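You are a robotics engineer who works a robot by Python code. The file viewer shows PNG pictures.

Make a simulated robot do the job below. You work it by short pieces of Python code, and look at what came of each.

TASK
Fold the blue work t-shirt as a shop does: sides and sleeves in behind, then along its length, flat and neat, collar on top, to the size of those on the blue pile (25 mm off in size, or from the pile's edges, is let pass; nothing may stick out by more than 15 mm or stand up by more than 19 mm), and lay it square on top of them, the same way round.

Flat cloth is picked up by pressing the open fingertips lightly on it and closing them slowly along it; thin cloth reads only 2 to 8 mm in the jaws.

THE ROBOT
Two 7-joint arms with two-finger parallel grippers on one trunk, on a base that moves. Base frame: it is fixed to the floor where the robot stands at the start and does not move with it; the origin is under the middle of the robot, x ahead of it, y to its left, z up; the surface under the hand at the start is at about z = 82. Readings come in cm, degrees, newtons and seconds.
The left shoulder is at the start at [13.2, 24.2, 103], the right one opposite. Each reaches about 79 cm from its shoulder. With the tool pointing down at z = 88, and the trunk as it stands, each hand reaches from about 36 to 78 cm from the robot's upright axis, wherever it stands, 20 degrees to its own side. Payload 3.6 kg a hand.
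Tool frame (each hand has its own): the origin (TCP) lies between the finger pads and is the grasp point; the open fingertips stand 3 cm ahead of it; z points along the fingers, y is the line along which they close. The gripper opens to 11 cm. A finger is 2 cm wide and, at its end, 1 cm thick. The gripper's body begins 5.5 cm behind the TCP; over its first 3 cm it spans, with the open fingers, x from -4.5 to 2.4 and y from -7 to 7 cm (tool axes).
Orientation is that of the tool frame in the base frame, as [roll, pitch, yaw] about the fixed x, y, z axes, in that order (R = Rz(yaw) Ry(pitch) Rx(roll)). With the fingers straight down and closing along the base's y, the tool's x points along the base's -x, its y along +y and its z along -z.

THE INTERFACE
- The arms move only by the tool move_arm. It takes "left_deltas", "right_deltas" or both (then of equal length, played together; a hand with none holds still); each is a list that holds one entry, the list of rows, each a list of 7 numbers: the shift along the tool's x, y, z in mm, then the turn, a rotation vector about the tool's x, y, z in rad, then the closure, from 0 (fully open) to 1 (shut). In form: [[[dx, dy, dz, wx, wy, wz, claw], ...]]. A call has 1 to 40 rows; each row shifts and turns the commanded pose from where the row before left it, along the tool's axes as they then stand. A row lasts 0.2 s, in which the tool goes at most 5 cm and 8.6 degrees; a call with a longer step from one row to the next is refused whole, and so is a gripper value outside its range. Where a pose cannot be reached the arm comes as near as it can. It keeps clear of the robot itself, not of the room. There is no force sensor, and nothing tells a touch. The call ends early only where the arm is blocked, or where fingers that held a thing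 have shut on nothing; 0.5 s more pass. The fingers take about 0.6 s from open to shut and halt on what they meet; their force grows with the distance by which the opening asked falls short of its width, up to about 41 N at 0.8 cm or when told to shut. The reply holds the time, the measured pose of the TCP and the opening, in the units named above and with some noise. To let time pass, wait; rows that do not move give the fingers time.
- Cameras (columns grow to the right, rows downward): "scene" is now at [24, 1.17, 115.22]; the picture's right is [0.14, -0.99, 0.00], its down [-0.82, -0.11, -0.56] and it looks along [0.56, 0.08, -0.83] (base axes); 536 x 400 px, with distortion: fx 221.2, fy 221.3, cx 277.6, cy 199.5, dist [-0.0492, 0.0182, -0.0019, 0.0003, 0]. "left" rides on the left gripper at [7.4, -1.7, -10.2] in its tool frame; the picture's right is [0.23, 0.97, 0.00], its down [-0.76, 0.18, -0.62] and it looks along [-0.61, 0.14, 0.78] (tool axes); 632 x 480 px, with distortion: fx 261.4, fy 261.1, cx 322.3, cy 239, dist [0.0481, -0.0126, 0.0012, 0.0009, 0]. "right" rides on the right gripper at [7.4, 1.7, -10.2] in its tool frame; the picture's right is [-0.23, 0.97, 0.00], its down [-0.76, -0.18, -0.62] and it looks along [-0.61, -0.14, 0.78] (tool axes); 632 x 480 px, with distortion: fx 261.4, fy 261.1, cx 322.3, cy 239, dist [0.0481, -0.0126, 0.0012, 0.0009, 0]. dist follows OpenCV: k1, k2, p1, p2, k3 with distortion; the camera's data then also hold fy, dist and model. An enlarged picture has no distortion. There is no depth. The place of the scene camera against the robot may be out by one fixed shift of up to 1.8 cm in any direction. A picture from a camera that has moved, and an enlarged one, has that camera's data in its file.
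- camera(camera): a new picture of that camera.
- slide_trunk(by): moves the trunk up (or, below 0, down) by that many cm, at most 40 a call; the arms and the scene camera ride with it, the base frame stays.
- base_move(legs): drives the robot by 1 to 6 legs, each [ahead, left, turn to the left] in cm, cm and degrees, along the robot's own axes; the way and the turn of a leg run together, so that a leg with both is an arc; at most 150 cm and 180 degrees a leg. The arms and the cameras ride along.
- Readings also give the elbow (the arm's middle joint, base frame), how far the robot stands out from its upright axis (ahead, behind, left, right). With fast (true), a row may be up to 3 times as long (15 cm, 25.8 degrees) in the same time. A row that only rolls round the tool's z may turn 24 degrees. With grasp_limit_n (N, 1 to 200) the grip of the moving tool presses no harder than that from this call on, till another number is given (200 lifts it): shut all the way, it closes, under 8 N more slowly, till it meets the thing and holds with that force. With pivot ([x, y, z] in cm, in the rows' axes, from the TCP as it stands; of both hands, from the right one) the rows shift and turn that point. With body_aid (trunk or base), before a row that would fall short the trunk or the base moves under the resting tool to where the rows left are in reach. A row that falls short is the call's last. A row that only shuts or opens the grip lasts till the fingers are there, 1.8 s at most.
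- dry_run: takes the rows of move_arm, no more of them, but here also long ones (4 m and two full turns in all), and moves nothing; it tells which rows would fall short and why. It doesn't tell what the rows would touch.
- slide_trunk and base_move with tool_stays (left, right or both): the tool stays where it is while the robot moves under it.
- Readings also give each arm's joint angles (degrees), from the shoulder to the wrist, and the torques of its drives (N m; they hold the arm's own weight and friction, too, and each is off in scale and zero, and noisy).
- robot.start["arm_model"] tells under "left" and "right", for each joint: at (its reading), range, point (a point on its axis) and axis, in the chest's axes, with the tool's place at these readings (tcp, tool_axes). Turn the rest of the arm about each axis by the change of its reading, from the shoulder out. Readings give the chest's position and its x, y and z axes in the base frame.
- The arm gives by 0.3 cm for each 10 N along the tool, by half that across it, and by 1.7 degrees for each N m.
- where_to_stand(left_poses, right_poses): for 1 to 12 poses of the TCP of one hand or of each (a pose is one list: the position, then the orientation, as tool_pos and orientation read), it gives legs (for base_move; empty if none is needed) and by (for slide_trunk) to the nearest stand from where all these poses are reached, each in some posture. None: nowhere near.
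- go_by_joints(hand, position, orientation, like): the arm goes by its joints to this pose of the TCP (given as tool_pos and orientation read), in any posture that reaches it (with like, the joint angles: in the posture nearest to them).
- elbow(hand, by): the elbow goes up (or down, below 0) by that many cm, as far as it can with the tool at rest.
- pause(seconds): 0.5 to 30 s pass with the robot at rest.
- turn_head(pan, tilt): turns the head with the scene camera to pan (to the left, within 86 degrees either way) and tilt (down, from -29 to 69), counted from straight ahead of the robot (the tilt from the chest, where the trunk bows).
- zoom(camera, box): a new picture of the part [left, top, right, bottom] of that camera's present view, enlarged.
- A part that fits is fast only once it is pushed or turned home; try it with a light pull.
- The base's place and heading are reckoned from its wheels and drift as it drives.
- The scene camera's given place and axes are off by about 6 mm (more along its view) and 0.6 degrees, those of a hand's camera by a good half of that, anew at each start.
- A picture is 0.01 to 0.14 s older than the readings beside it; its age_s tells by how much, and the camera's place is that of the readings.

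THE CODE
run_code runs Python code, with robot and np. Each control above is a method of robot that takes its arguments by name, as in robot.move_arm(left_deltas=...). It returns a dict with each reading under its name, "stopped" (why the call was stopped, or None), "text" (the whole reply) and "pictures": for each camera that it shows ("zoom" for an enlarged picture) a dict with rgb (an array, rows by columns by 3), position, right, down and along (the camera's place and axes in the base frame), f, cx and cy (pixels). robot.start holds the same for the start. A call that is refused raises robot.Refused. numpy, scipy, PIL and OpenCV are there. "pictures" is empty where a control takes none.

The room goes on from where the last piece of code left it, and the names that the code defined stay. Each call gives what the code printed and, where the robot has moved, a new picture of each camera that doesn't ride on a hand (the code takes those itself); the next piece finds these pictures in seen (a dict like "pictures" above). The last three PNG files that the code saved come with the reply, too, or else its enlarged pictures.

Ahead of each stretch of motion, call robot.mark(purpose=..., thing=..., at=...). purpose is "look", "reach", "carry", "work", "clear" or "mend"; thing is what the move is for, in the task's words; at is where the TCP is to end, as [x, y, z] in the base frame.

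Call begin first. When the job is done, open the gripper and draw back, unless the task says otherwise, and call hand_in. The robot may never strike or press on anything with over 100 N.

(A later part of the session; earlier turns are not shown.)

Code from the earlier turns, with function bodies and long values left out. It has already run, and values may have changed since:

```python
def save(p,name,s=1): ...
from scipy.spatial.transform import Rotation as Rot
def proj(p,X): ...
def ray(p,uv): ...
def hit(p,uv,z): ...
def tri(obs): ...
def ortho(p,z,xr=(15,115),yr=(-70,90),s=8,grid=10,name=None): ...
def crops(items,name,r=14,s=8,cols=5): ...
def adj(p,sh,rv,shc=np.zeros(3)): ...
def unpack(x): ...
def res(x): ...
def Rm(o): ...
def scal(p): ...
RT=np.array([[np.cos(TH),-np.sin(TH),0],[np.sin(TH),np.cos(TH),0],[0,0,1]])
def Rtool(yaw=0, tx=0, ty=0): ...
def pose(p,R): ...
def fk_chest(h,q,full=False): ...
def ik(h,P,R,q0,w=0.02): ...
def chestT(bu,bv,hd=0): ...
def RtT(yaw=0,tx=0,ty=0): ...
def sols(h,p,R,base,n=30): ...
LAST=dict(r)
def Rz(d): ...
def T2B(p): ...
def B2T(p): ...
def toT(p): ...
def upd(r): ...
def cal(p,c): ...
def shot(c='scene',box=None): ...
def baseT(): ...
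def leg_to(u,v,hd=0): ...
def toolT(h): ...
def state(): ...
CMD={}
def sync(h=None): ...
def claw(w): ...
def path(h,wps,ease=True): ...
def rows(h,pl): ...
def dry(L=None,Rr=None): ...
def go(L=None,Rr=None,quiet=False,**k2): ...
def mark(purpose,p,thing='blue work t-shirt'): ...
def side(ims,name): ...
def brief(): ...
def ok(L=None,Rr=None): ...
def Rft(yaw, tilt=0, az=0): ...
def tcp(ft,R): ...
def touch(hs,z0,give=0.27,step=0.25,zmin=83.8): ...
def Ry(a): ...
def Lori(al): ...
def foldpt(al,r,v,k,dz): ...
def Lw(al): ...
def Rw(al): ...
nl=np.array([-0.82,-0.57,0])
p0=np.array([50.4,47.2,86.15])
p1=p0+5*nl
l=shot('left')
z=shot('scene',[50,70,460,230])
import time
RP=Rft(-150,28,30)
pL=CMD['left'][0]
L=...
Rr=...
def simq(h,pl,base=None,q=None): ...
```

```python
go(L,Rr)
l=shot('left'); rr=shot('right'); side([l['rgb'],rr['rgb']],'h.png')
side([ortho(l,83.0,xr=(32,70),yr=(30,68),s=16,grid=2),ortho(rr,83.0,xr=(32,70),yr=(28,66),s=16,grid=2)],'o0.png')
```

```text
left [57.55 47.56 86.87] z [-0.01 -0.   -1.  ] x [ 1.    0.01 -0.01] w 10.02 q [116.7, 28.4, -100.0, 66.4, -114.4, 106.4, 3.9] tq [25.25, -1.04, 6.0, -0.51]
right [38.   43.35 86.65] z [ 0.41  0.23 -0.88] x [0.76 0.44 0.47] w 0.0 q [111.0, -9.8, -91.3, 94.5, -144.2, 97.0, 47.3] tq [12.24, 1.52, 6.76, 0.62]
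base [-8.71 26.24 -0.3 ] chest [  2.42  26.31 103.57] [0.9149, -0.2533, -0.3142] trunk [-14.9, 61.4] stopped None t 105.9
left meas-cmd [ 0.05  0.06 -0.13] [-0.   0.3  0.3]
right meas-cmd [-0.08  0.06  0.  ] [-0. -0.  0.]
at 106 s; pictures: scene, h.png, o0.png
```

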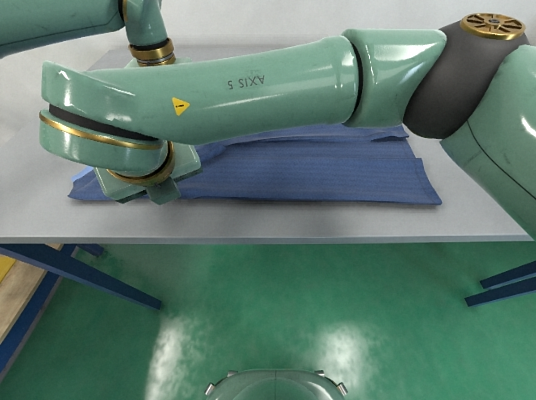

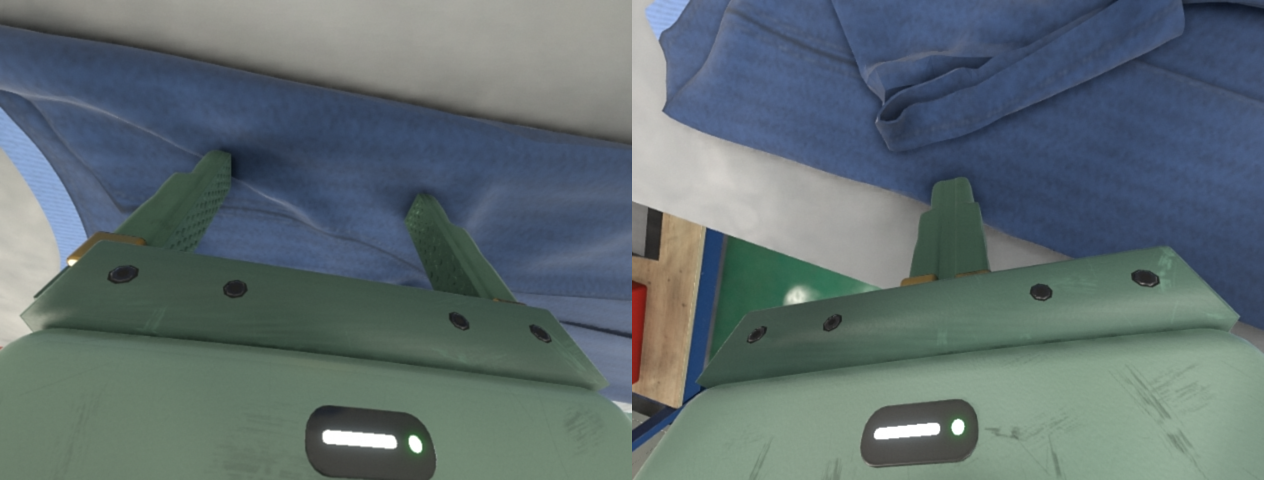

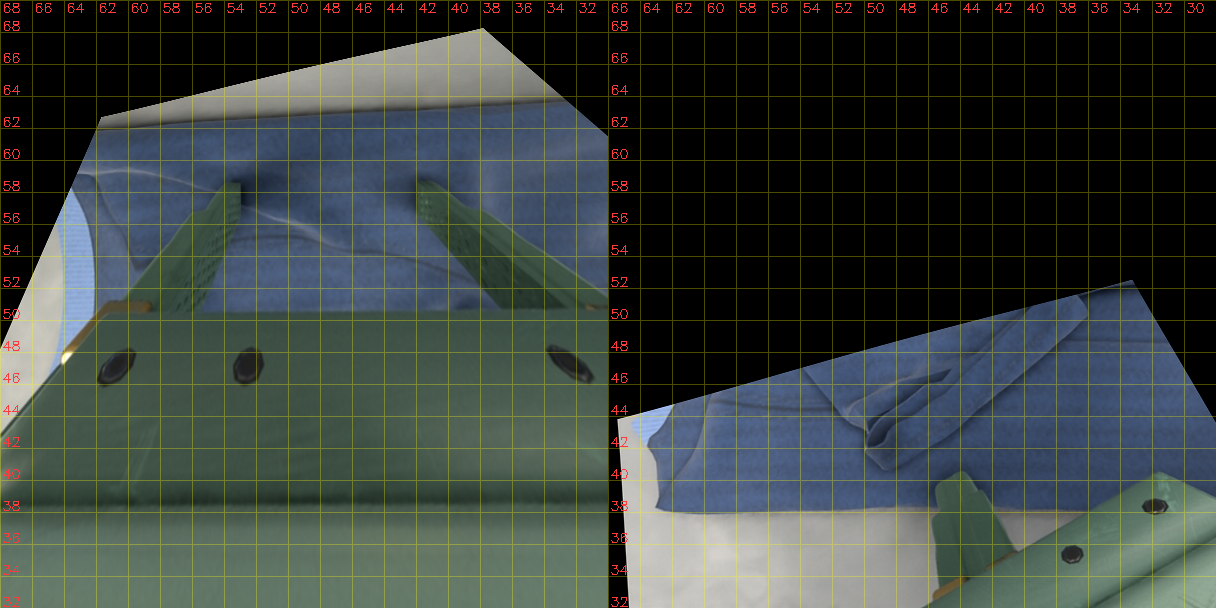

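```python
t0=tcp([40.0,43.6,84.0],RP)
touch({'right':(t0[0],t0[1])},{'right':85.3},give=0.22,step=0.25,zmin=84.0)
L=path('left',[(3,[57.3,47.5,86.05],None,None),(8,[60.3,47.9,85.95],None,None)])
go(L,quiet=True); brief()
l=shot('left'); rr=shot('right'); side([l['rgb'],rr['rgb']],'h.png')
side([ortho(l,83.0,xr=(32,70),yr=(30,68),s=16,grid=2),ortho(rr,83.0,xr=(32,70),yr=(28,66),s=16,grid=2)],'o0.png')
```

```text
l z=86.92 cmd=87.00 w=10.02 tq=[25.12, -0.26, 5.93, -0.5, 0.09, 0.21] | r z=85.39 cmd=85.30 w=0.0 tq=[12.76, 0.18, 6.61, -0.09, -0.5, -0.14]
l z=86.92 cmd=87.00 w=10.02 tq=[24.91, -0.69, 5.88, -0.5, 0.08, 0.21] | r z=85.16 cmd=85.05 w=0.0 tq=[12.51, 0.18, 6.63, 0.05, -0.25, -0.09]
l z=86.95 cmd=87.00 w=10.02 tq=[24.62, -0.7, 5.94, -0.53, 0.08, 0.19] | r z=85.07 cmd=84.80 w=0.0 tq=[10.97, 0.46, 4.85, 0.74, 0.01, -0.07]
l z=85.97 cmd=85.95 w=10.02 tq=[25.43, -0.45, 5.43, -0.41, -0.02, 0.12] | r z=85.07 cmd=84.80 w=0.0 tq=[10.55, 0.14, 5.33, -0.08, 0.01, -0.02]
at 111 s; pictures: scene, h.png, o0.png
```

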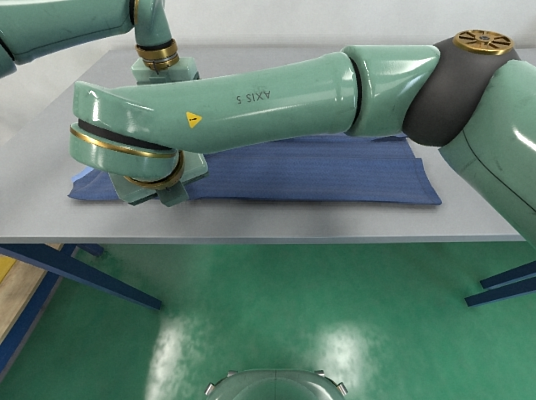

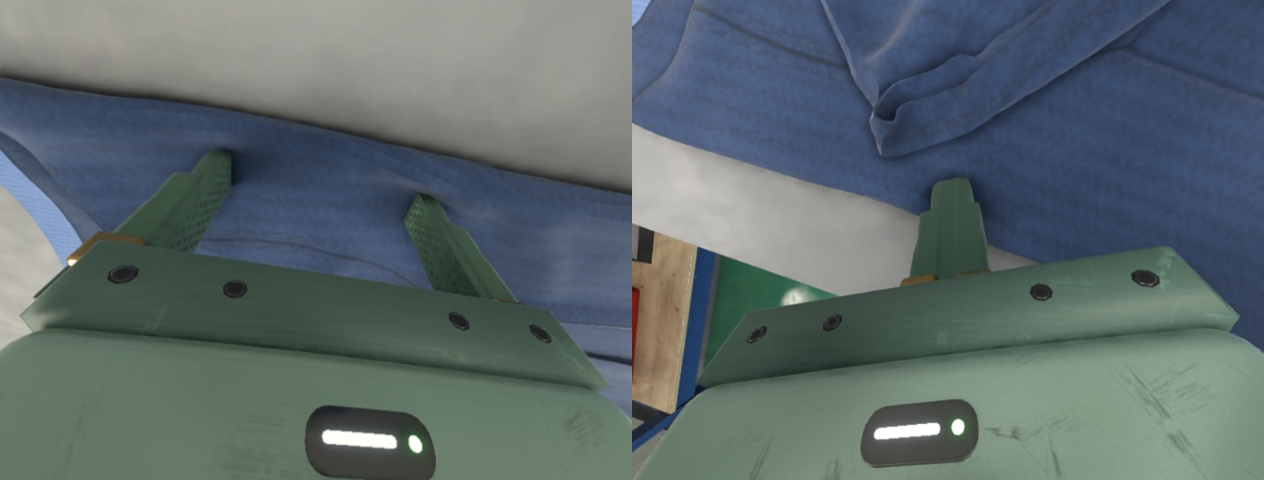

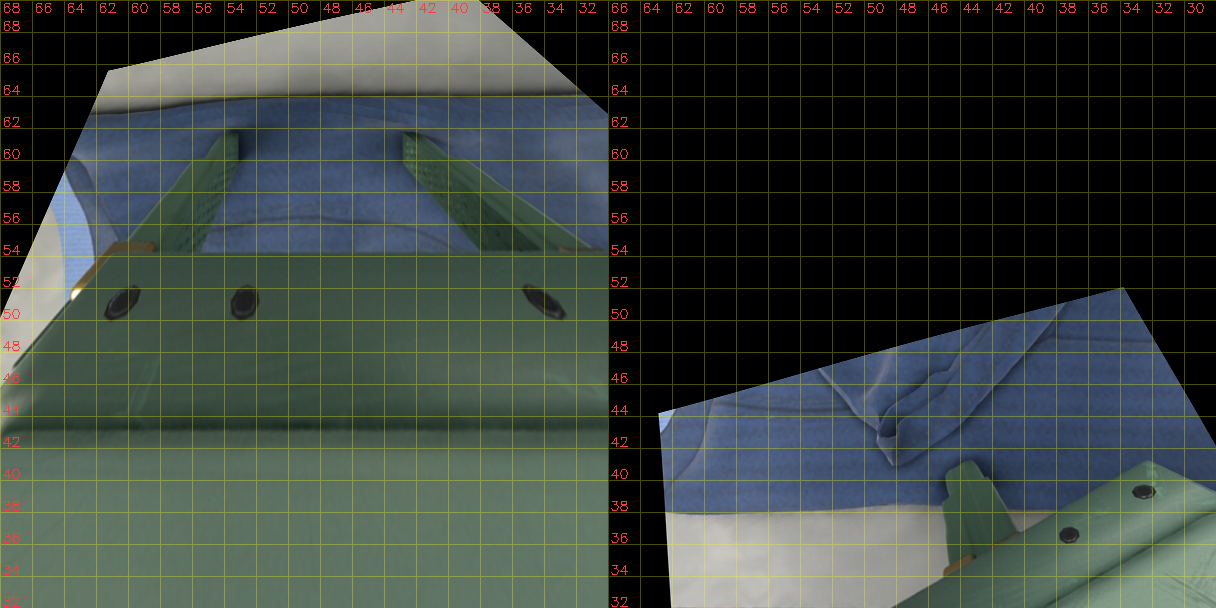

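```python
L=path('left',[(4,[61.7,48.1,85.85],None,None),(2,[61.7,48.1,85.3],None,None)])
go(L,quiet=True); brief()
touch({'left':(61.7,48.1)},{'left':85.2},give=0.22,step=0.25,zmin=84.4)
l=shot('left'); rr=shot('right'); side([l['rgb'],rr['rgb']],'h.png')
side([ortho(l,83.0,xr=(32,70),yr=(30,68),s=16,grid=2),ortho(rr,83.3,xr=(32,70),yr=(28,66),s=16,grid=2)],'o0.png')
```

```text
l z=85.51 cmd=85.30 w=10.02 tq=[23.9, -0.11, 4.15, -0.15, 0.06, 0.11] | r z=85.08 cmd=84.80 w=0.0 tq=[10.35, 0.19, 5.26, 0.23, 0.05, 0.02]
l z=85.50 cmd=85.20 w=10.02 tq=[23.13, -0.85, 3.65, -0.49, 0.04, 0.15] | r z=85.07 cmd=84.80 w=0.0 tq=[11.32, 0.46, 5.49, 0.08, 0.2, 0.1]
at 113 s; pictures: scene, h.png, o0.png
```

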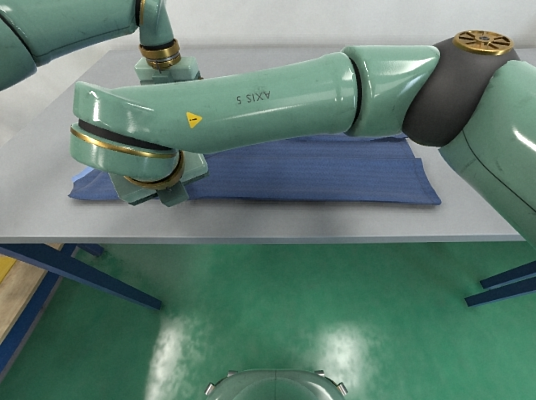

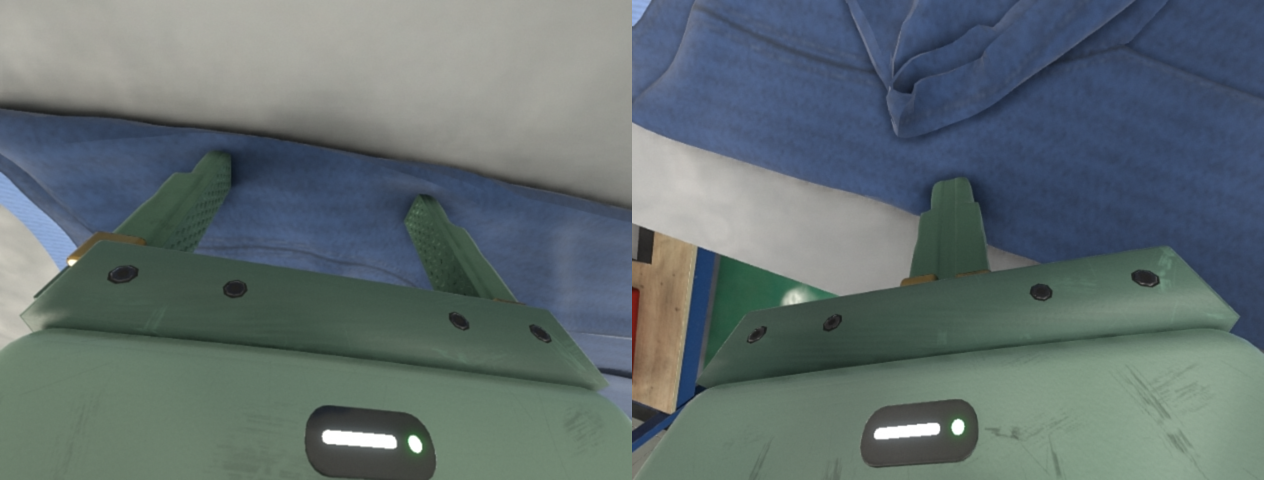

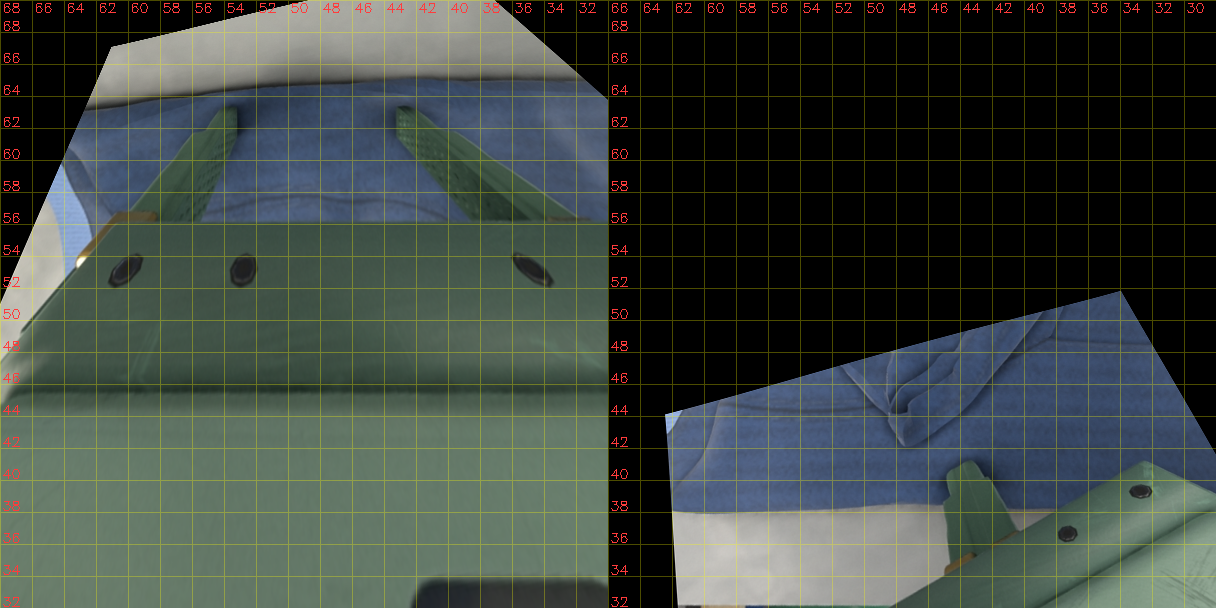

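```python
mark('mend',[42,37,86],'cuff of the blue work t-shirt')
RQ=Rft(-138,26,42)
Rr=path('right',[(3,CMD['right'][0]+[0.5,0,4],None,None),(6,tcp([51,45.5,87],RQ),RQ,claw(5.5)),(3,tcp([51.3,45.6,84.6],RQ),RQ,claw(5.5))])
assert ok(None,Rr); go(None,Rr)
l=shot('left'); rr=shot('right'); side([l['rgb'],rr['rgb']],'h.png')
ortho(rr,83.5,xr=(36,66),yr=(28,60),s=24,grid=2,name='o0.png')
```

```text
left [61.65 48.11 85.5 ] z [ 0. -0. -1.] x [1. 0. 0.] w 10.02 q [114.0, 20.0, -101.0, 47.0, -113.1, 105.3, -6.7] tq [23.2, -0.23, 3.74, -0.39]
right [50.26 44.8  87.32] z [ 0.32  0.29 -0.9 ] x [0.67 0.6  0.44] w 5.5 q [108.8, -13.5, -87.7, 61.8, -129.2, 83.7, 11.2] tq [15.54, 0.88, 5.68, 0.68]
base [-8.71 26.24 -0.3 ] chest [  2.37  26.3  103.58] [0.9151, -0.2533, -0.3137] trunk [-14.9, 61.4] stopped None t 115.8
left meas-cmd [-0.05  0.01  0.3 ] [-0.1 -0.1  0.1]
right meas-cmd [-0.06  0.08  0.02] [ 0.    0.13 -0.06]
at 116 s; pictures: scene, h.png, o0.png
```

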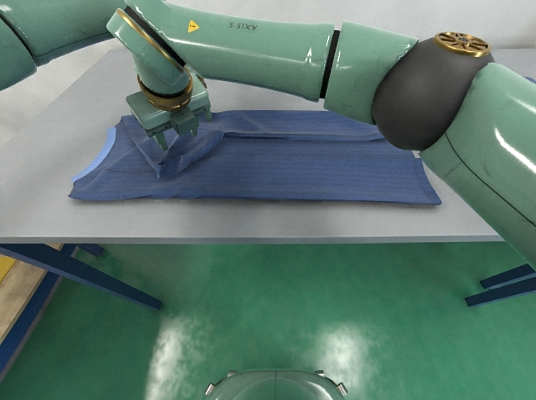

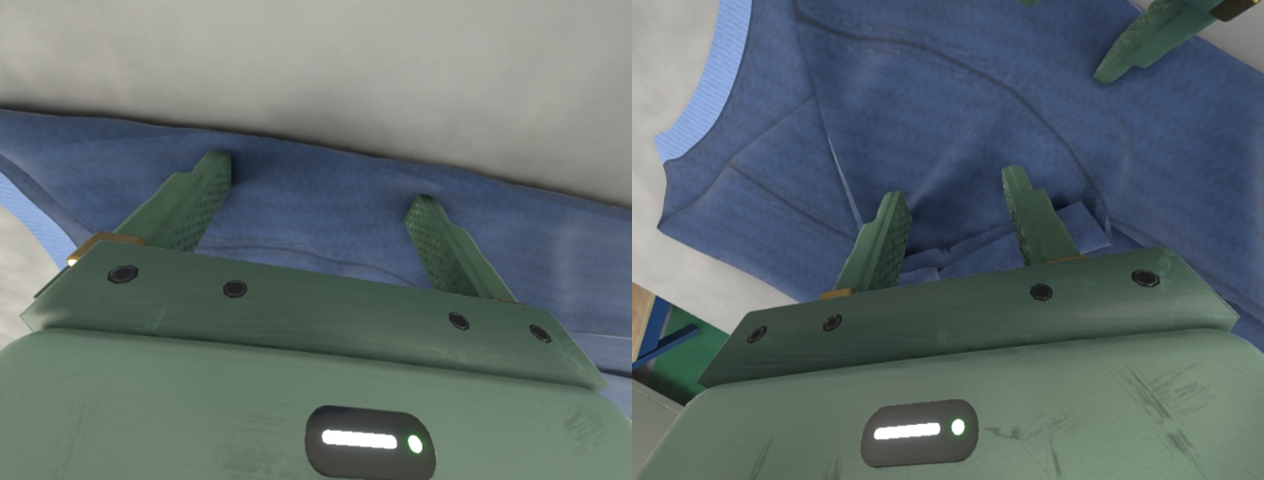

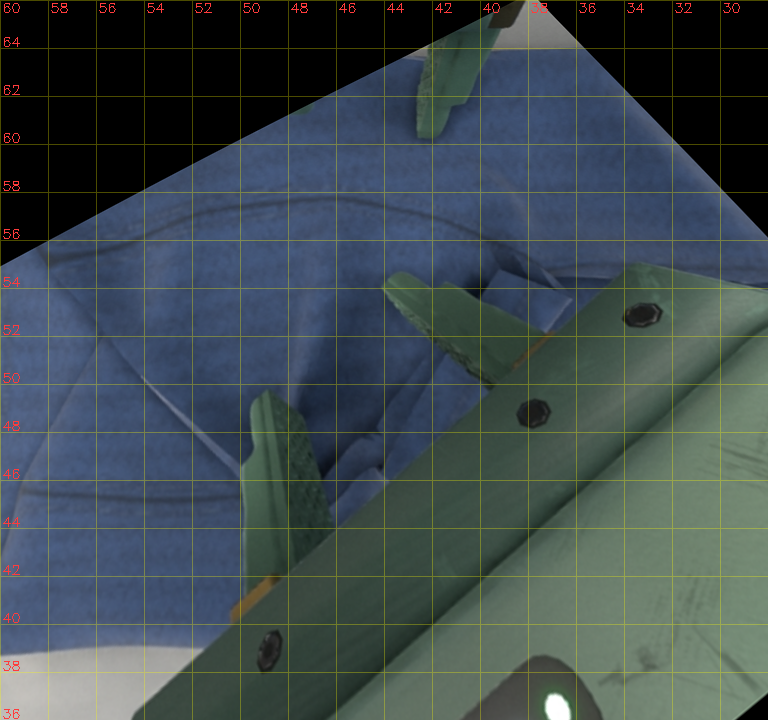

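```python
nl2=np.array([-0.743,-0.669,0]); f0=np.array([51.3,45.6,83.15])
go(None,path('right',[(3,tcp(f0+0.8*nl2,RQ),None,None),(7,tcp(f0+5.5*nl2,RQ),None,None)]),quiet=True); brief()
l=shot('left'); rr=shot('right'); side([l['rgb'],rr['rgb']],'h.png')
z1=shot('scene',[110,100,260,210]); save(z1,'a.png',2)
```

```text
l z=85.49 cmd=85.20 w=10.02 tq=[22.94, -0.24, 3.73, -0.33, 0.03, 0.09] | r z=85.95 cmd=85.85 w=5.5 tq=[15.08, -0.14, 6.48, 0.19, -0.17, -0.16]
at 118 s; pictures: scene, h.png, a.png
```

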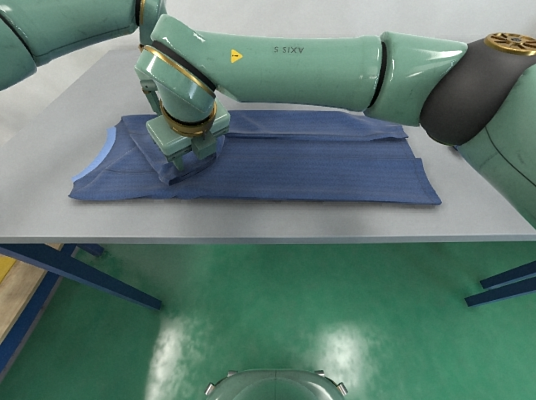

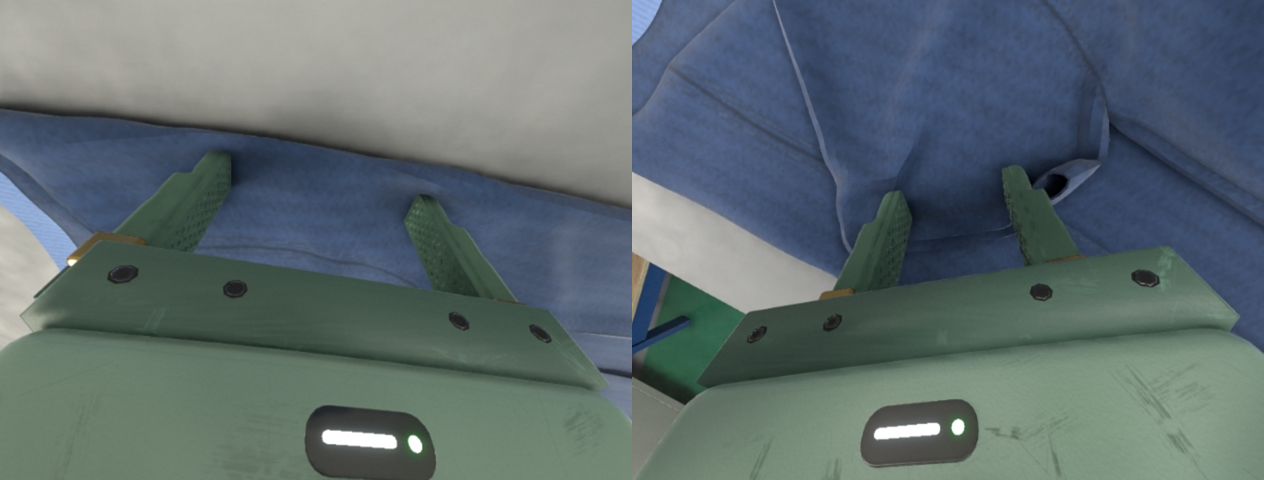

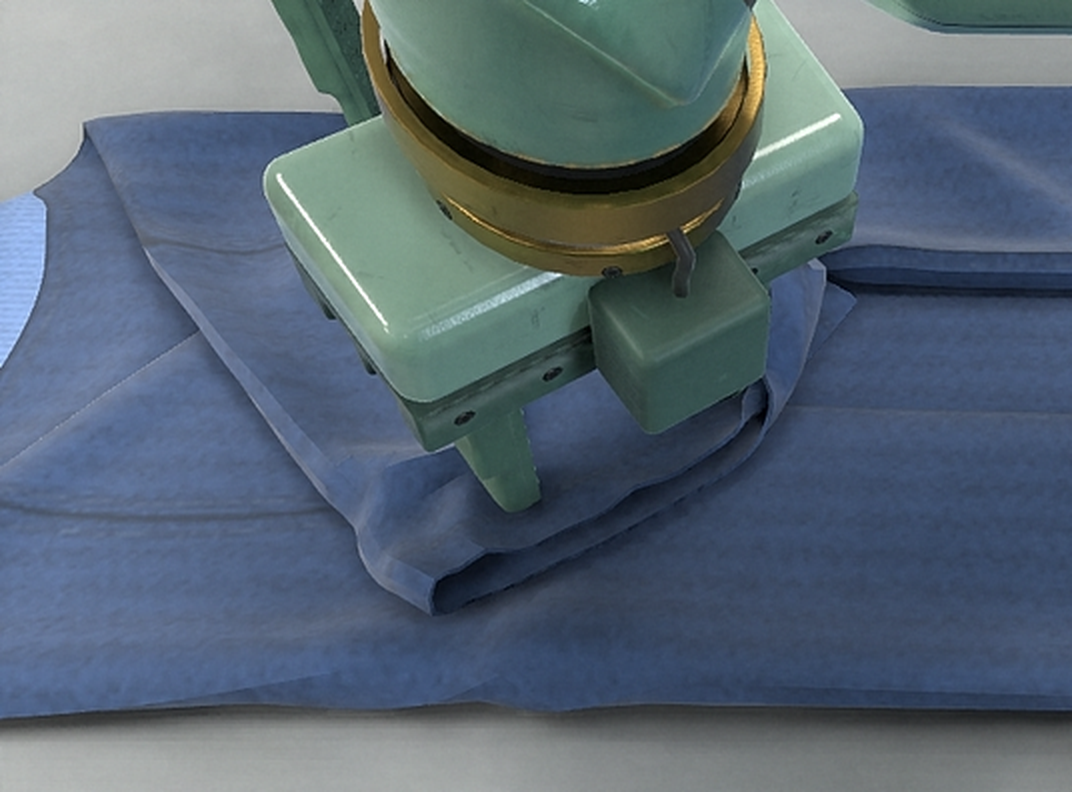

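```python
cq=np.array([0.669,-0.743,0])
go(None,path('right',[(6,tcp(f0+8.6*nl2+0.6*cq+[0,0,-0.3],RQ),None,claw(9))]),quiet=True); brief()
mark('clear',[40,20,97])
L=path('left',[(3,[61.7,48.1,89],None,None),(7,[60,42,98],None,claw(4))])
Rr=path('right',[(3,CMD['right'][0]+[-0.7,-0.7,3.5],None,None),(7,[42,12,98],Rft(-165,10,40),claw(4))])
assert ok(L,Rr); go(L,Rr)
l=shot('left'); rr=shot('right'); side([l['rgb'],rr['rgb']],'h.png')
z=shot('scene',[50,70,460,230]); save(z,'s.png',2); ortho(z,82.8,xr=(25,75),yr=(-10,75),s=14,grid=5,name='o0.png')
```

```text
l z=85.50 cmd=85.20 w=10.02 tq=[22.86, -0.24, 3.79, -0.42, 0.04, 0.07] | r z=85.64 cmd=85.55 w=9.01 tq=[15.42, 0.53, 7.15, -0.01, -0.12, -0.09]
Traceback (most recent call last):
  File "code46", line 7, in <module>
    assert ok(L,Rr); go(L,Rr)
                     ~~^^^^^^
  File "code11", line 41, in go
    r=upd(robot.move_arm(**kw,**k2))
          ~~~~~~~~~~~~~~^^^^^^^^^^^
Refused: row 9 steps farther than a row can; nothing moved
at 120 s; pictures: scene
```

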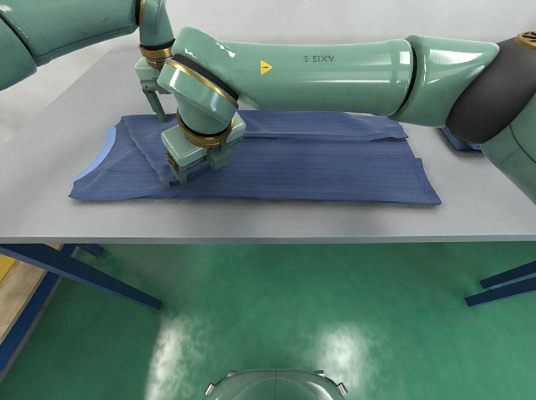

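```python
L=path('left',[(3,[61.7,48.1,89],None,None),(11,[59,30,99],None,claw(4))])
Rr=path('right',[(3,CMD['right'][0]+[-0.7,-0.7,3.5],None,None),(11,[41,6,98],Rft(-175,3,40),claw(4))])
dry(L,Rr); assert ok(L,Rr); go(L,Rr)
l=shot('left'); rr=shot('right'); side([l['rgb'],rr['rgb']],'h.png')
z=shot('scene',[50,70,460,230]); save(z,'s.png',2); ortho(z,82.8,xr=(25,75),yr=(-10,75),s=14,grid=5,name='o0.png')
```

```text
left_deltas 14 max step 29.6 0.0
right_deltas 14 max step 48.7 3.9
every row is in reach
left [59.   30.02 98.96] z [-0. -0. -1.] x [ 1.  0. -0.] w 3.99 q [125.7, -12.7, -106.1, 14.9, -111.2, 127.0, -17.1] tq [24.75, 2.43, 1.66, -1.55]
right [40.86  5.96 98.09] z [ 0.04  0.03 -1.  ] x [1.   0.08 0.04] w 4.01 q [127.4, 47.7, -87.0, 111.3, -114.7, 121.7, 18.7] tq [12.3, -0.69, 6.47, -1.22]
base [-8.71 26.24 -0.3 ] chest [  2.42  26.27 103.58] [0.915, -0.2533, -0.3141] trunk [-14.9, 61.4] stopped None t 123.4
left meas-cmd [-0.    0.02 -0.04] [-0.1  0.2  0.1]
right meas-cmd [-0.14 -0.04  0.09] [ 0.07  0.06 -0.26]
at 123 s; pictures: scene, h.png, s.png, o0.png
```

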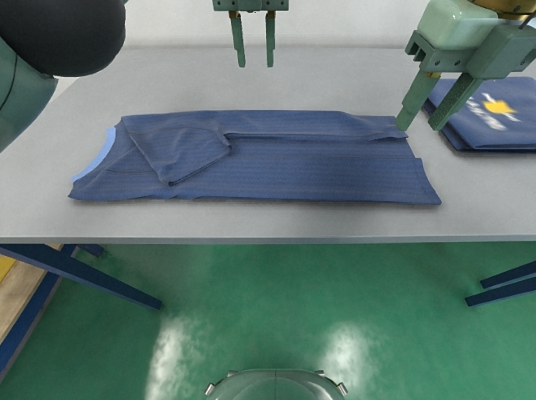

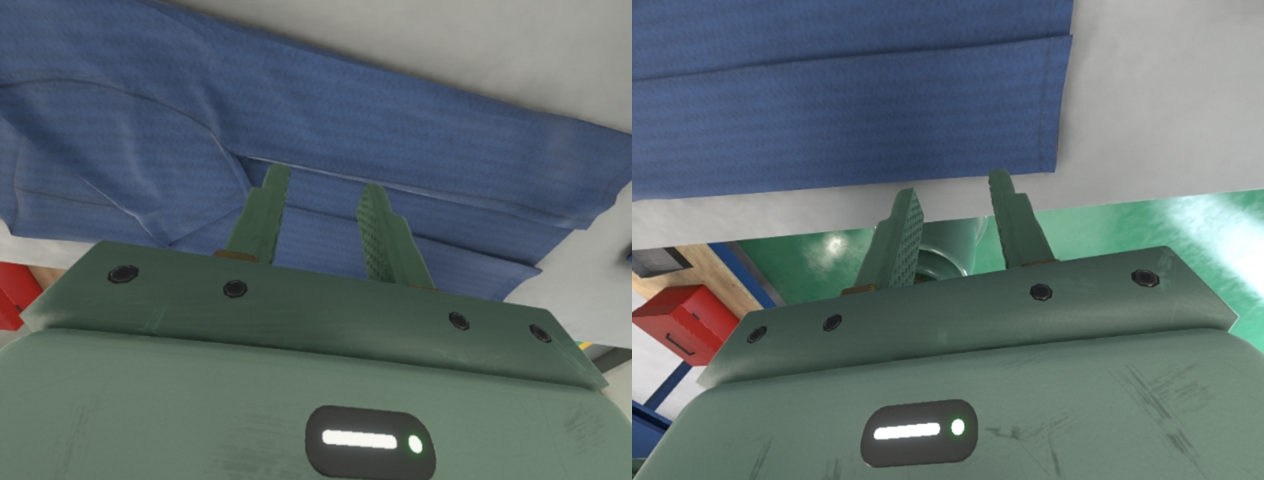

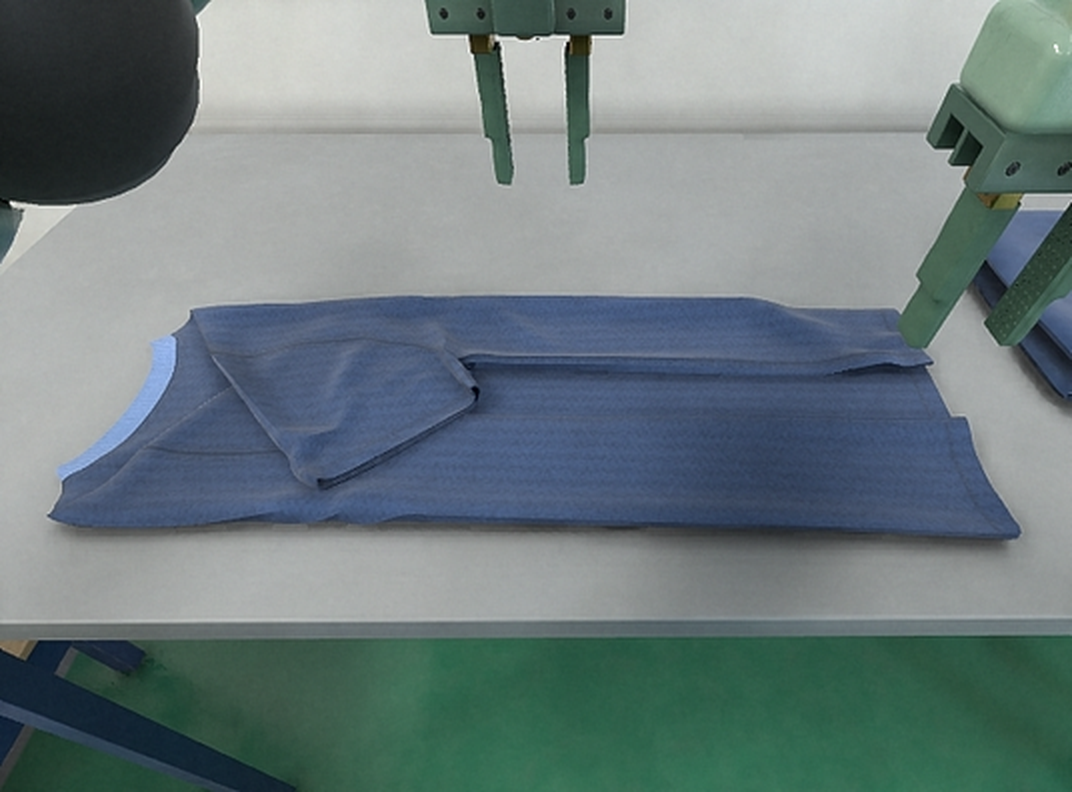

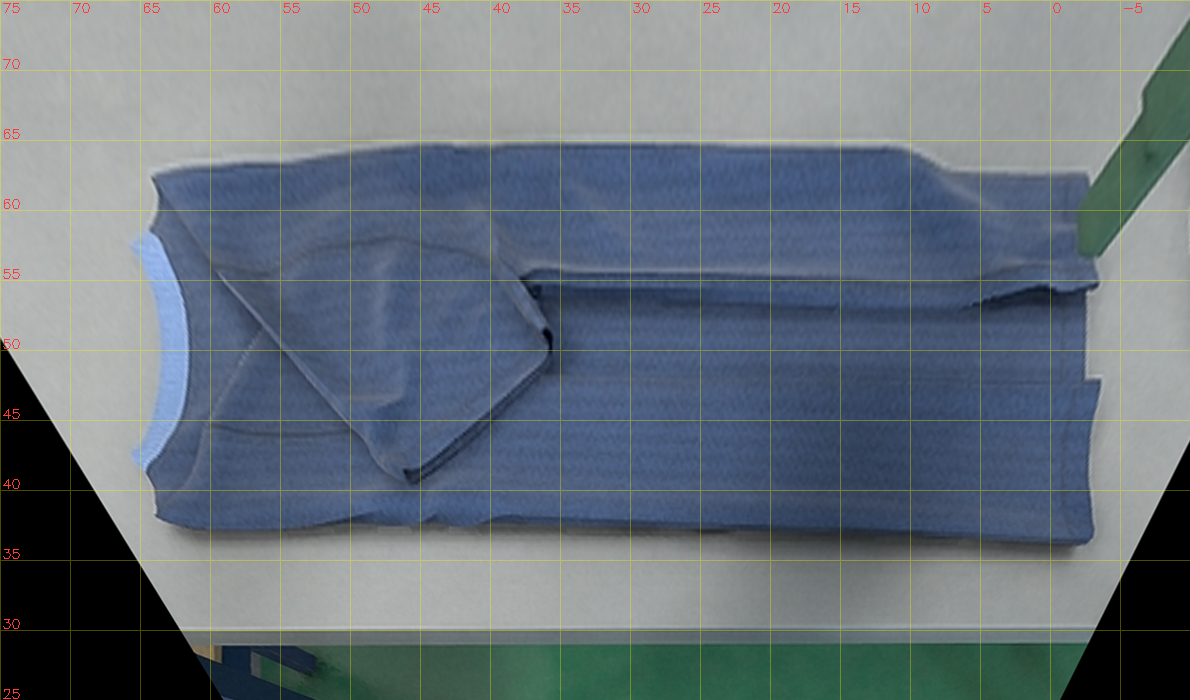

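```python
def Rp(pitch,fwd=0,yaw=180):
    # closing along v; pitch>0: fingers point to the right (-v); fwd: lean of fingers toward +u
    return Rot.from_rotvec([np.radians(-pitch),0,0]).as_matrix()@Rot.from_rotvec([0,np.radians(-fwd),0]).as_matrix()@RtT(yaw)
print(Rp(90)[:,2],Rp(0,20)[:,2])
def vdry(base,wl,wr):
    """dry run of fingertip waypoints as if the base stood at base=(u,v,hd)"""
    bu,bv,bh=baseT(); Q=Rz(bh-base[2])
    def cv(w): return [(np.array([bu,bv,0])+Q@(tcp(p,R)-np.array([base[0],base[1],0])),Q@R,0.5) for p,R in w]
    print(base,robot.dry_run(left_deltas=[rows('left',cv(wl))],right_deltas=[rows('right',cv(wr))])['text'])
def wps(seq,uL,uR,fl=0,fr=0): return [([uL,v,z],Rp(p,fl)) for v,z,p in seq],[([uR,v,z],Rp(p,fr)) for v,z,p in seq]
seq=[(0,95,0),(0,82.3,0),(0,100,20),(-2,120,60),(-4,135,90),(-5,147.5,110),(5,138,85),(15,128,55),(25,118,25),(30,113,15)]
for b in [(0,10,0),(3,10,0),(3,14,0),(5,14,0),(0,12,-15),(3,16,-15)]:
    vdry(b,*wps(seq,58.5,38.5))
```

```text
[ 0. -1. -0.] [ 0.34  0.   -0.94]
(0, 10, 0) left hand would fall short: row 6 (row 6: the arm is stretched; short by 3.5 cm and 6.0 degrees; another posture of the arm reaches the last pose; with body_aid the robot looks for a place from which the rows are in reach)
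right hand would fall short: row 4, 5, 6, 7, 8, 9, 10 (row 4: joint 1, 6 at its end (1 is at the shoulder); short by 9.0 cm and 19.0 degrees; no clear posture reaches the last pose from here; it does with the base 7.1 cm ahead and 7.1 to the left and the trunk moved by 30.0; with body_aid the robot looks for a place from which the rows are in reach)
(3, 10, 0) right hand would fall short: row 4, 5, 6, 7, 8, 9, 10 (row 4: joint 1, 6 at its end (1 is at the shoulder); short by 9.3 cm and 20.0 degrees; no clear posture reaches the last pose from here; it does with the base 7.1 cm ahead and 7.1 to the left; with body_aid the robot looks for a place from which the rows are in reach)
(3, 14, 0) left hand would fall short: row 6 (row 6: joint 2 at its end (1 is at the shoulder); short by 1.0 cm and 2.0 degrees; another posture of the arm reaches the last pose; with body_aid the robot looks for a place from which the rows are in reach)
right hand would fall short: row 4, 5, 6, 7, 8, 9, 10 (row 4: joint 1, 6 at its end (1 is at the shoulder); short by 9.6 cm and 20.0 degrees; no clear posture reaches the last pose from here; it does with the base 7.1 cm ahead and 7.1 to the left; with body_aid the robot looks for a place from which the rows are in reach)
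(5, 14, 0) right hand would fall short: row 2, 4, 5, 6, 7, 8, 9, 10 (row 2: joint 4 at its end (1 is at the shoulder); short by 6.4 cm and 0.0 degrees; no clear posture reaches the last pose from here; it does with the base 7.1 cm ahead and 7.1 to the left; with body_aid the robot looks for a place from which the rows are in reach)
(0, 12, -15) right hand would fall short: row 4, 5, 6, 7, 8, 9, 10 (row 4: joint 1, 6 at its end (1 is at the shoulder); short by 8.3 cm and 18.0 degrees; no clear posture reaches the last pose from here; it does with the base 0.0 cm ahead and 20.0 to the left; with body_aid the robot looks for a place from which the rows are in reach)
(3, 16, -15) right hand would fall short: row 4, 5, 6, 7, 8, 9, 10 (row 4: joint 1, 6 at its end (1 is at the shoulder); short by 8.3 cm and 18.0 degrees; no clear posture reaches the last pose from here; it does with the base 0.0 cm ahead and 10.0 to the left; with body_aid the robot looks for a place from which the rows are in reach)
at 123 s; pictures: scene
```

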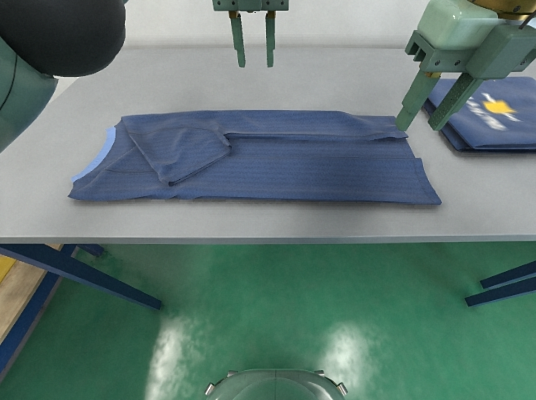

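```python
def vdry(base,wl,wr,short=True):
    bu,bv,bh=baseT(); Q=Rz(bh-base[2])
    def cv(w): return [(np.array([bu,bv,0])+Q@(tcp(p,R)-np.array([base[0],base[1],0])),Q@R,0.5) for p,R in w]
    out=[]
    for h,w in (('left',wl),('right',wr)):
        t=robot.dry_run(**{h+'_deltas':[rows(h,cv(w))]})['text']
        out.append(t.split('; short by')[0]+(' '+t.split('; short by')[1].split(';')[0] if 'short by' in t else ''))
    print(base,' || '.join(out))
seq=[(0,95,0),(0,82.3,0),(0,100,20),(-2,120,60),(-4,135,90),(-5,147.5,110),(5,138,85),(15,128,55),(25,118,25),(30,113,15)]
print('swap')
for b in [(0,10,0),(3,5,0),(3,0,0),(0,5,15),(0,0,20)]:
    vdry(b,*wps(seq,38.5,58.5))
print('pitch left')
seq2=[(0,95,0),(0,82.3,0),(0,100,-20),(-2,120,-60),(-4,135,-90),(-5,147.5,-110),(5,138,-85),(15,128,-55),(25,118,-25),(30,113,0)]
for b in [(0,0,0),(3,0,0),(3,-5,0),(0,0,-15),(3,5,-15),(0,0,-30)]:
    vdry(b,*wps(seq2,58.5,38.5))
print('final lay-down')
seq3=[(-47,100,0),(-47,122,30),(-38,113,35),(-28,102,40),(-15,87,45)]
for b in [(0,-25,0),(5,-25,0),(8,-22,0),(8,-22,-15),(5,-18,-15),(5,-18,-30)]:
    vdry(b,*wps(seq3,73,53))
```

```text
swap
(0, 10, 0) every row is in reach || right hand would fall short: row 4, 5, 6, 7, 8, 9, 10 (row 4: joint 3, 6 at its end (1 is at the shoulder)  7.6 cm and 16.0 degrees
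(3, 5, 0) every row is in reach || right hand would fall short: row 3, 4, 5, 6, 7, 8, 9, 10 (row 3: the arm would meet the other arm  5.1 cm and 6.0 degrees
(3, 0, 0) every row is in reach || right hand would fall short: row 3, 4, 5, 6, 7, 8, 9, 10 (row 3: the arm would meet the other arm  10.8 cm and 12.0 degrees
(0, 5, 15) every row is in reach || right hand would fall short: row 4, 5, 6, 7, 8, 9, 10 (row 4: joint 3, 6 at its end (1 is at the shoulder)  7.1 cm and 15.0 degrees
(0, 0, 20) every row is in reach || right hand would fall short: row 4, 5, 6, 7, 8, 9, 10 (row 4: joint 3, 6 at its end (1 is at the shoulder)  8.4 cm and 18.0 degrees
pitch left
(0, 0, 0) left hand would fall short: row 4, 5, 6, 7, 8, 9 (row 4: joint 2 at its end (1 is at the shoulder)  16.9 cm and 36.0 degrees || right hand would fall short: row 9, 10 (row 9: joint 2 at its end (1 is at the shoulder)  0.6 cm and 1.0 degrees
(3, 0, 0) left hand would fall short: row 4, 5, 6, 7, 8, 9 (row 4: joint 2, 6 at its end (1 is at the shoulder)  14.4 cm and 30.0 degrees || right hand would fall short: row 10 (row 10: joint 2 at its end (1 is at the shoulder)  7.6 cm and 25.0 degrees
(3, -5, 0) left hand would fall short: row 4, 5, 6, 7, 8, 9 (row 4: joint 2, 6 at its end (1 is at the shoulder)  10.9 cm and 23.0 degrees || right hand would fall short: row 9, 10 (row 9: joint 2 at its end (1 is at the shoulder)  3.5 cm and 7.0 degrees
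(0, 0, -15) left hand would fall short: row 4, 5, 6, 7, 8, 9, 10 (row 4: joint 3, 6 at its end (1 is at the shoulder)  10.2 cm and 21.0 degrees || right hand would fall short: row 1, 2, 3, 4, 5, 6, 7, 8, 9, 10 (row 1: the arm would meet the other arm  5.7 cm and 1.0 degrees
(3, 5, -15) left hand would fall short: row 4, 5, 6, 7, 8, 9, 10 (row 4: joint 3, 6 at its end (1 is at the shoulder)  11.4 cm and 24.0 degrees || right hand would fall short: row 9, 10 (row 9: joint 2 at its end (1 is at the shoulder)  2.1 cm and 4.0 degrees
(0, 0, -30) left hand would fall short: row 4, 5, 6, 7, 8, 9, 10 (row 4: joint 3, 6 at its end (1 is at the shoulder)  9.0 cm and 19.0 degrees || right hand would fall short: row 1, 2, 3, 4, 5, 6, 7, 8, 9, 10 (row 1: the arm would meet the other arm  15.2 cm and 9.0 degrees
final lay-down
(0, -25, 0) left hand would fall short: row 1, 2, 3, 4, 5 (row 1: the arm is stretched  26.5 cm and 0.0 degrees || right hand would fall short: row 2, 4, 5 (row 2: joint 1, 6 at its end (1 is at the shoulder)  2.5 cm and 3.0 degrees
(5, -25, 0) left hand would fall short: row 1, 2, 3, 4 (row 1: the arm is stretched  26.0 cm and 0.0 degrees || right hand would fall short: row 2, 3, 4, 5 (row 2: joint 1, 6 at its end (1 is at the shoulder)  5.6 cm and 8.0 degrees
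(8, -22, 0) left hand would fall short: row 1, 2, 3, 4 (row 1: the arm is stretched  28.9 cm and 0.0 degrees || right hand would fall short: row 2, 3, 4, 5 (row 2: joint 1, 6 at its end (1 is at the shoulder)  7.7 cm and 11.0 degrees
(8, -22, -15) left hand would fall short: row 1, 2, 3 (row 1: the arm is stretched  11.8 cm and 14.0 degrees || right hand would fall short: row 2, 3, 4, 5 (row 2: joint 1, 6 at its end (1 is at the shoulder)  2.6 cm and 4.0 degrees
(5, -18, -15) left hand would fall short: row 1, 2, 3 (row 1: the arm is stretched  15.8 cm and 14.0 degrees || right hand would fall short: row 4, 5 (row 4: the arm would meet the other arm  9.5 cm and 3.0 degrees
(5, -18, -30) left hand would fall short: row 1, 2, 3, 4, 5 (row 1: the arm is stretched  8.2 cm and 29.0 degrees || right hand would fall short: row 1, 2, 3, 4, 5 (row 1: the arm would meet the other arm  1.9 cm and 2.0 degrees
at 123 s; pictures: scene
```

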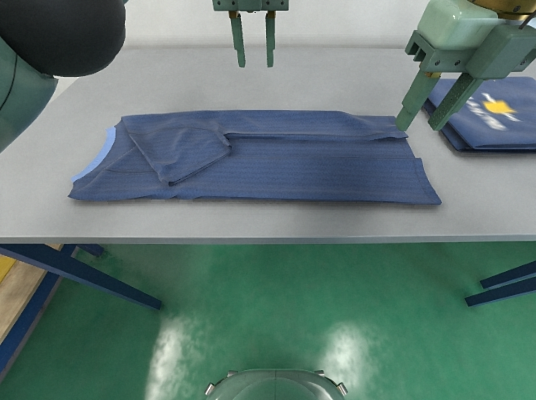

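```python
import re
def arc(al,vm=62.6,ve=-0.3):
    a=np.radians(al); c=(vm+ve)/2; r=(vm-ve)/2
    k=np.interp(al,[0,45,90,135,180],[1,.9,.95,.86,1])
    return c+k*r*np.cos(a), 82.3+k*r*np.sin(a)+2.0*al/180
def pit(al,pe=28): return -np.interp(al,[0,60,120,180],[0,0,12,pe])
def firstfail(base,wl,wr,pre):
    bu,bv,bh=baseT(); Q=Rz(bh-base[2])
    def cv(w): return [(np.array([bu,bv,0])+Q@(tcp(p,R)-np.array([base[0],base[1],0])),Q@R,0.5) for p,R in w]
    t=robot.dry_run(left_deltas=[rows('left',pre[0]+cv(wl))],right_deltas=[rows('right',pre[1]+cv(wr))])['text']
    m=re.findall(r'(\w+) hand would fall short: row (\d+)[^(]*\(row \d+: ([^;(]*)',t)
    if not m: return len(wl),''
    m=min(m,key=lambda k:int(k[1])); return int(m[1])-1-len(pre[0]),m[0][0]+':'+m[2]
bu,bv,bh=baseT()
pre=([(np.array([bu+55,bv+20,98]),RtT(180),.5)],[(np.array([bu+55,bv-20,98]),RtT(180),.5)])
def W(als,role,lean=15):
    far=[([57.5,*arc(a)],Rp(pit(a),0)) for a in als]; near=[([42.5,*arc(a)],Rp(pit(a),lean)) for a in als]
    return (far,near) if role=='A' else (near,far)
t0=time.time()
als=[0,20,40,55,70,80,90,100,110,120]
for role,bs in (('A',[(u,v,h) for u in (-5,0,4) for h,v in ((0,42),(0,47),(-12,52))]),('B',[(u,v,h) for u in (-5,0,4) for h,v in ((0,45),(15,30),(15,38),(30,22),(30,30))])):
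    for b in bs:
        n,why=firstfail(b,*W(als,role),pre); print(role,b,als[n-1] if n>0 else n,why)
print(time.time()-t0)
```

```text
A (-5, 42, 0) 0 r:joint 2 at its end 
A (-5, 47, 0) 40 l:the arm is stretched
A (-5, 52, -12) 55 l:the arm is stretched
A (0, 42, 0) 0 r:joint 2 at its end 
A (0, 47, 0) 55 l:joint 2 at its end 
A (0, 52, -12) 70 l:the arm is stretched
A (4, 42, 0) 0 r:joint 2 at its end 
A (4, 47, 0) 70 l:joint 2, 6 at its end 
A (4, 52, -12) 70 l:joint 2, 6 at its end 
B (-5, 45, 0) 0 r:joint 2 at its end 
B (-5, 30, 15) 0 r:joint 2 at its end 
B (-5, 38, 15) 0 r:joint 2 at its end 
B (-5, 22, 30) 0 r:the arm is stretched
B (-5, 30, 30) 0 r:the arm is stretched
B (0, 45, 0) 0 r:joint 2 at its end 
B (0, 30, 15) 0 r:joint 2 at its end 
B (0, 38, 15) 90 l:joint 2 at its end 
B (0, 22, 30) 0 r:the arm is stretched
B (0, 30, 30) 80 l:the arm would meet the robot's body
B (4, 45, 0) 0 l:joint 4 at its end 
B (4, 30, 15) 0 r:joint 2 at its end 
B (4, 38, 15) 90 l:the arm would meet the robot's body
B (4, 22, 30) 0 r:joint 2 at its end 
B (4, 30, 30) 90 l:the arm would meet the robot's body
29.76824951171875
at 123 s; pictures: scene
```

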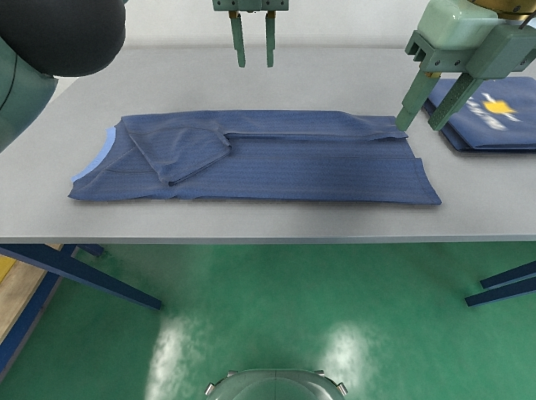

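```python
for role,a0,bs in (('A',70,[(u,v,h) for u in (-2,3) for h,v in ((0,16),(0,21),(-12,22),(-12,27),(-22,30),(-22,35))]),('B',90,[(u,v,h) for u in (-4,0,4) for h,v in ((0,15),(0,10),(15,0),(15,5),(15,-5))])):
    als=[a0]+[a for a in (80,100,115,130,145,160,170,180) if a>a0]
    for b in bs:
        n,why=firstfail(b,*W(als,role),pre); print(role,b,als[n-1] if n>0 else n,why)
```

```text
A (-2, 16, 0) 0 r:joint 2 at its end 
A (-2, 21, 0) 0 r:joint 2 at its end 
A (-2, 22, -12) 0 r:joint 2 at its end 
A (-2, 27, -12) 0 r:joint 2 at its end 
A (-2, 30, -22) 0 r:joint 2 at its end 
A (-2, 35, -22) 0 r:joint 2 at its end 
A (3, 16, 0) 0 r:joint 2 at its end 
A (3, 21, 0) 0 r:joint 2 at its end 
A (3, 22, -12) 0 r:joint 2 at its end 
A (3, 27, -12) 0 r:joint 2 at its end 
A (3, 30, -22) 0 r:joint 2 at its end 
A (3, 35, -22) 130 l:joint 2, 6 at its end 
B (-4, 15, 0) 0 r:the arm is stretched
B (-4, 10, 0) 0 r:joint 2 at its end 
B (-4, 0, 15) 0 r:the arm is stretched
B (-4, 5, 15) 0 r:the arm is stretched
B (-4, -5, 15) 0 r:the arm is stretched
B (0, 15, 0) 0 r:joint 2 at its end 
B (0, 10, 0) 0 r:joint 2 at its end 
B (0, 0, 15) 0 r:the arm is stretched
B (0, 5, 15) 0 r:joint 2 at its end 
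B (0, -5, 15) 0 r:the arm is stretched
B (4, 15, 0) 0 r:joint 2 at its end 
B (4, 10, 0) 0 r:joint 2 at its end 
B (4, 0, 15) 0 r:joint 2 at its end 
B (4, 5, 15) 0 r:joint 2 at its end 
B (4, -5, 15) 0 r:joint 2 at its end
at 123 s; pictures: scene
```

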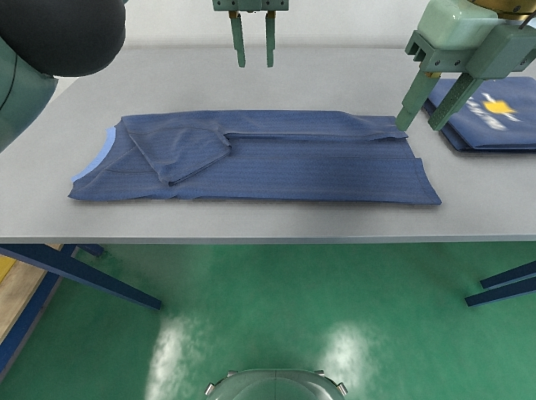

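```python
def sweep(bu_,hd,hgt,sg,role='A',lean=15,p=0):
    c=45*np.tan(np.radians(hd))
    vs=[c+sg*k for k in range(0,40,3)]
    far=[([57.5,v,82.3+hgt],Rp(p,0)) for v in vs]; near=[([42.5,v,82.3+hgt],Rp(p,lean)) for v in vs]
    n,why=firstfail((bu_,0,hd),*((far,near) if role=='A' else (near,far)),pre)
    return (round(vs[n-1]) if n>0 else None),why[:12]
for role,bu_,hd in (('A',4,0),('A',4,-10),('A',4,-20),('A',0,-20),('A',4,-30),('B',4,0),('B',4,10),('B',3,20)):
    print(role,bu_,hd,[(h,sweep(bu_,hd,h,1,role),sweep(bu_,hd,h,-1,role)) for h in (1,18,31)])
```

```text
A 4 0 [(1, (18, 'r:joint 2 at'), (-9, 'r:joint 4 at')), (18, (18, 'r:joint 2 at'), (-12, 'l:joint 2 at')), (31, (18, 'r:joint 2 at'), (-6, 'l:joint 2 at'))]
A 4 -10 [(1, (10, 'r:joint 2 at'), (-23, 'l:joint 2 at')), (18, (13, 'r:joint 2 at'), (-20, 'l:joint 2 at')), (31, (13, 'r:joint 2 at'), (-14, 'l:joint 2, 6'))]
A 4 -20 [(1, (5, 'r:joint 2 at'), (-31, 'l:joint 2 at')), (18, (8, 'r:joint 2 at'), (-28, 'l:joint 2 at')), (31, (8, 'r:joint 1, 2'), (-19, 'l:joint 6 at'))]
A 0 -20 [(1, (5, 'r:joint 2 at'), (-28, 'l:joint 2 at')), (18, (8, 'r:joint 2 at'), (-25, 'l:joint 2 at')), (31, (5, 'r:joint 2 at'), (-16, 'l:joint 6 at'))]
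A 4 -30 [(1, (1, 'r:joint 2 at'), (-38, 'l:joint 2 at')), (18, (1, 'r:joint 2 at'), (-32, 'l:joint 2 at')), (31, (1, 'r:the arm wo'), (-26, 'l:joint 6 at'))]
B 4 0 [(1, (9, 'l:joint 4 at'), (-18, 'l:joint 2 at')), (18, (12, 'r:joint 2 at'), (-18, 'l:joint 2 at')), (31, (6, 'r:joint 2, 6'), (-18, 'l:joint 2 at'))]
B 4 10 [(1, (23, 'r:joint 2 at'), (-10, 'l:joint 2 at')), (18, (20, 'r:joint 2 at'), (-13, 'l:joint 2 at')), (31, (14, 'r:joint 2, 6'), (-13, 'l:joint 2 at'))]
B 3 20 [(1, (31, 'r:joint 2 at'), (-5, 'l:joint 2 at')), (18, (25, 'r:joint 2 at'), (-8, 'l:joint 2 at')), (31, (19, 'r:joint 6 at'), (-8, 'l:joint 2 at'))]
at 123 s; pictures: scene
```

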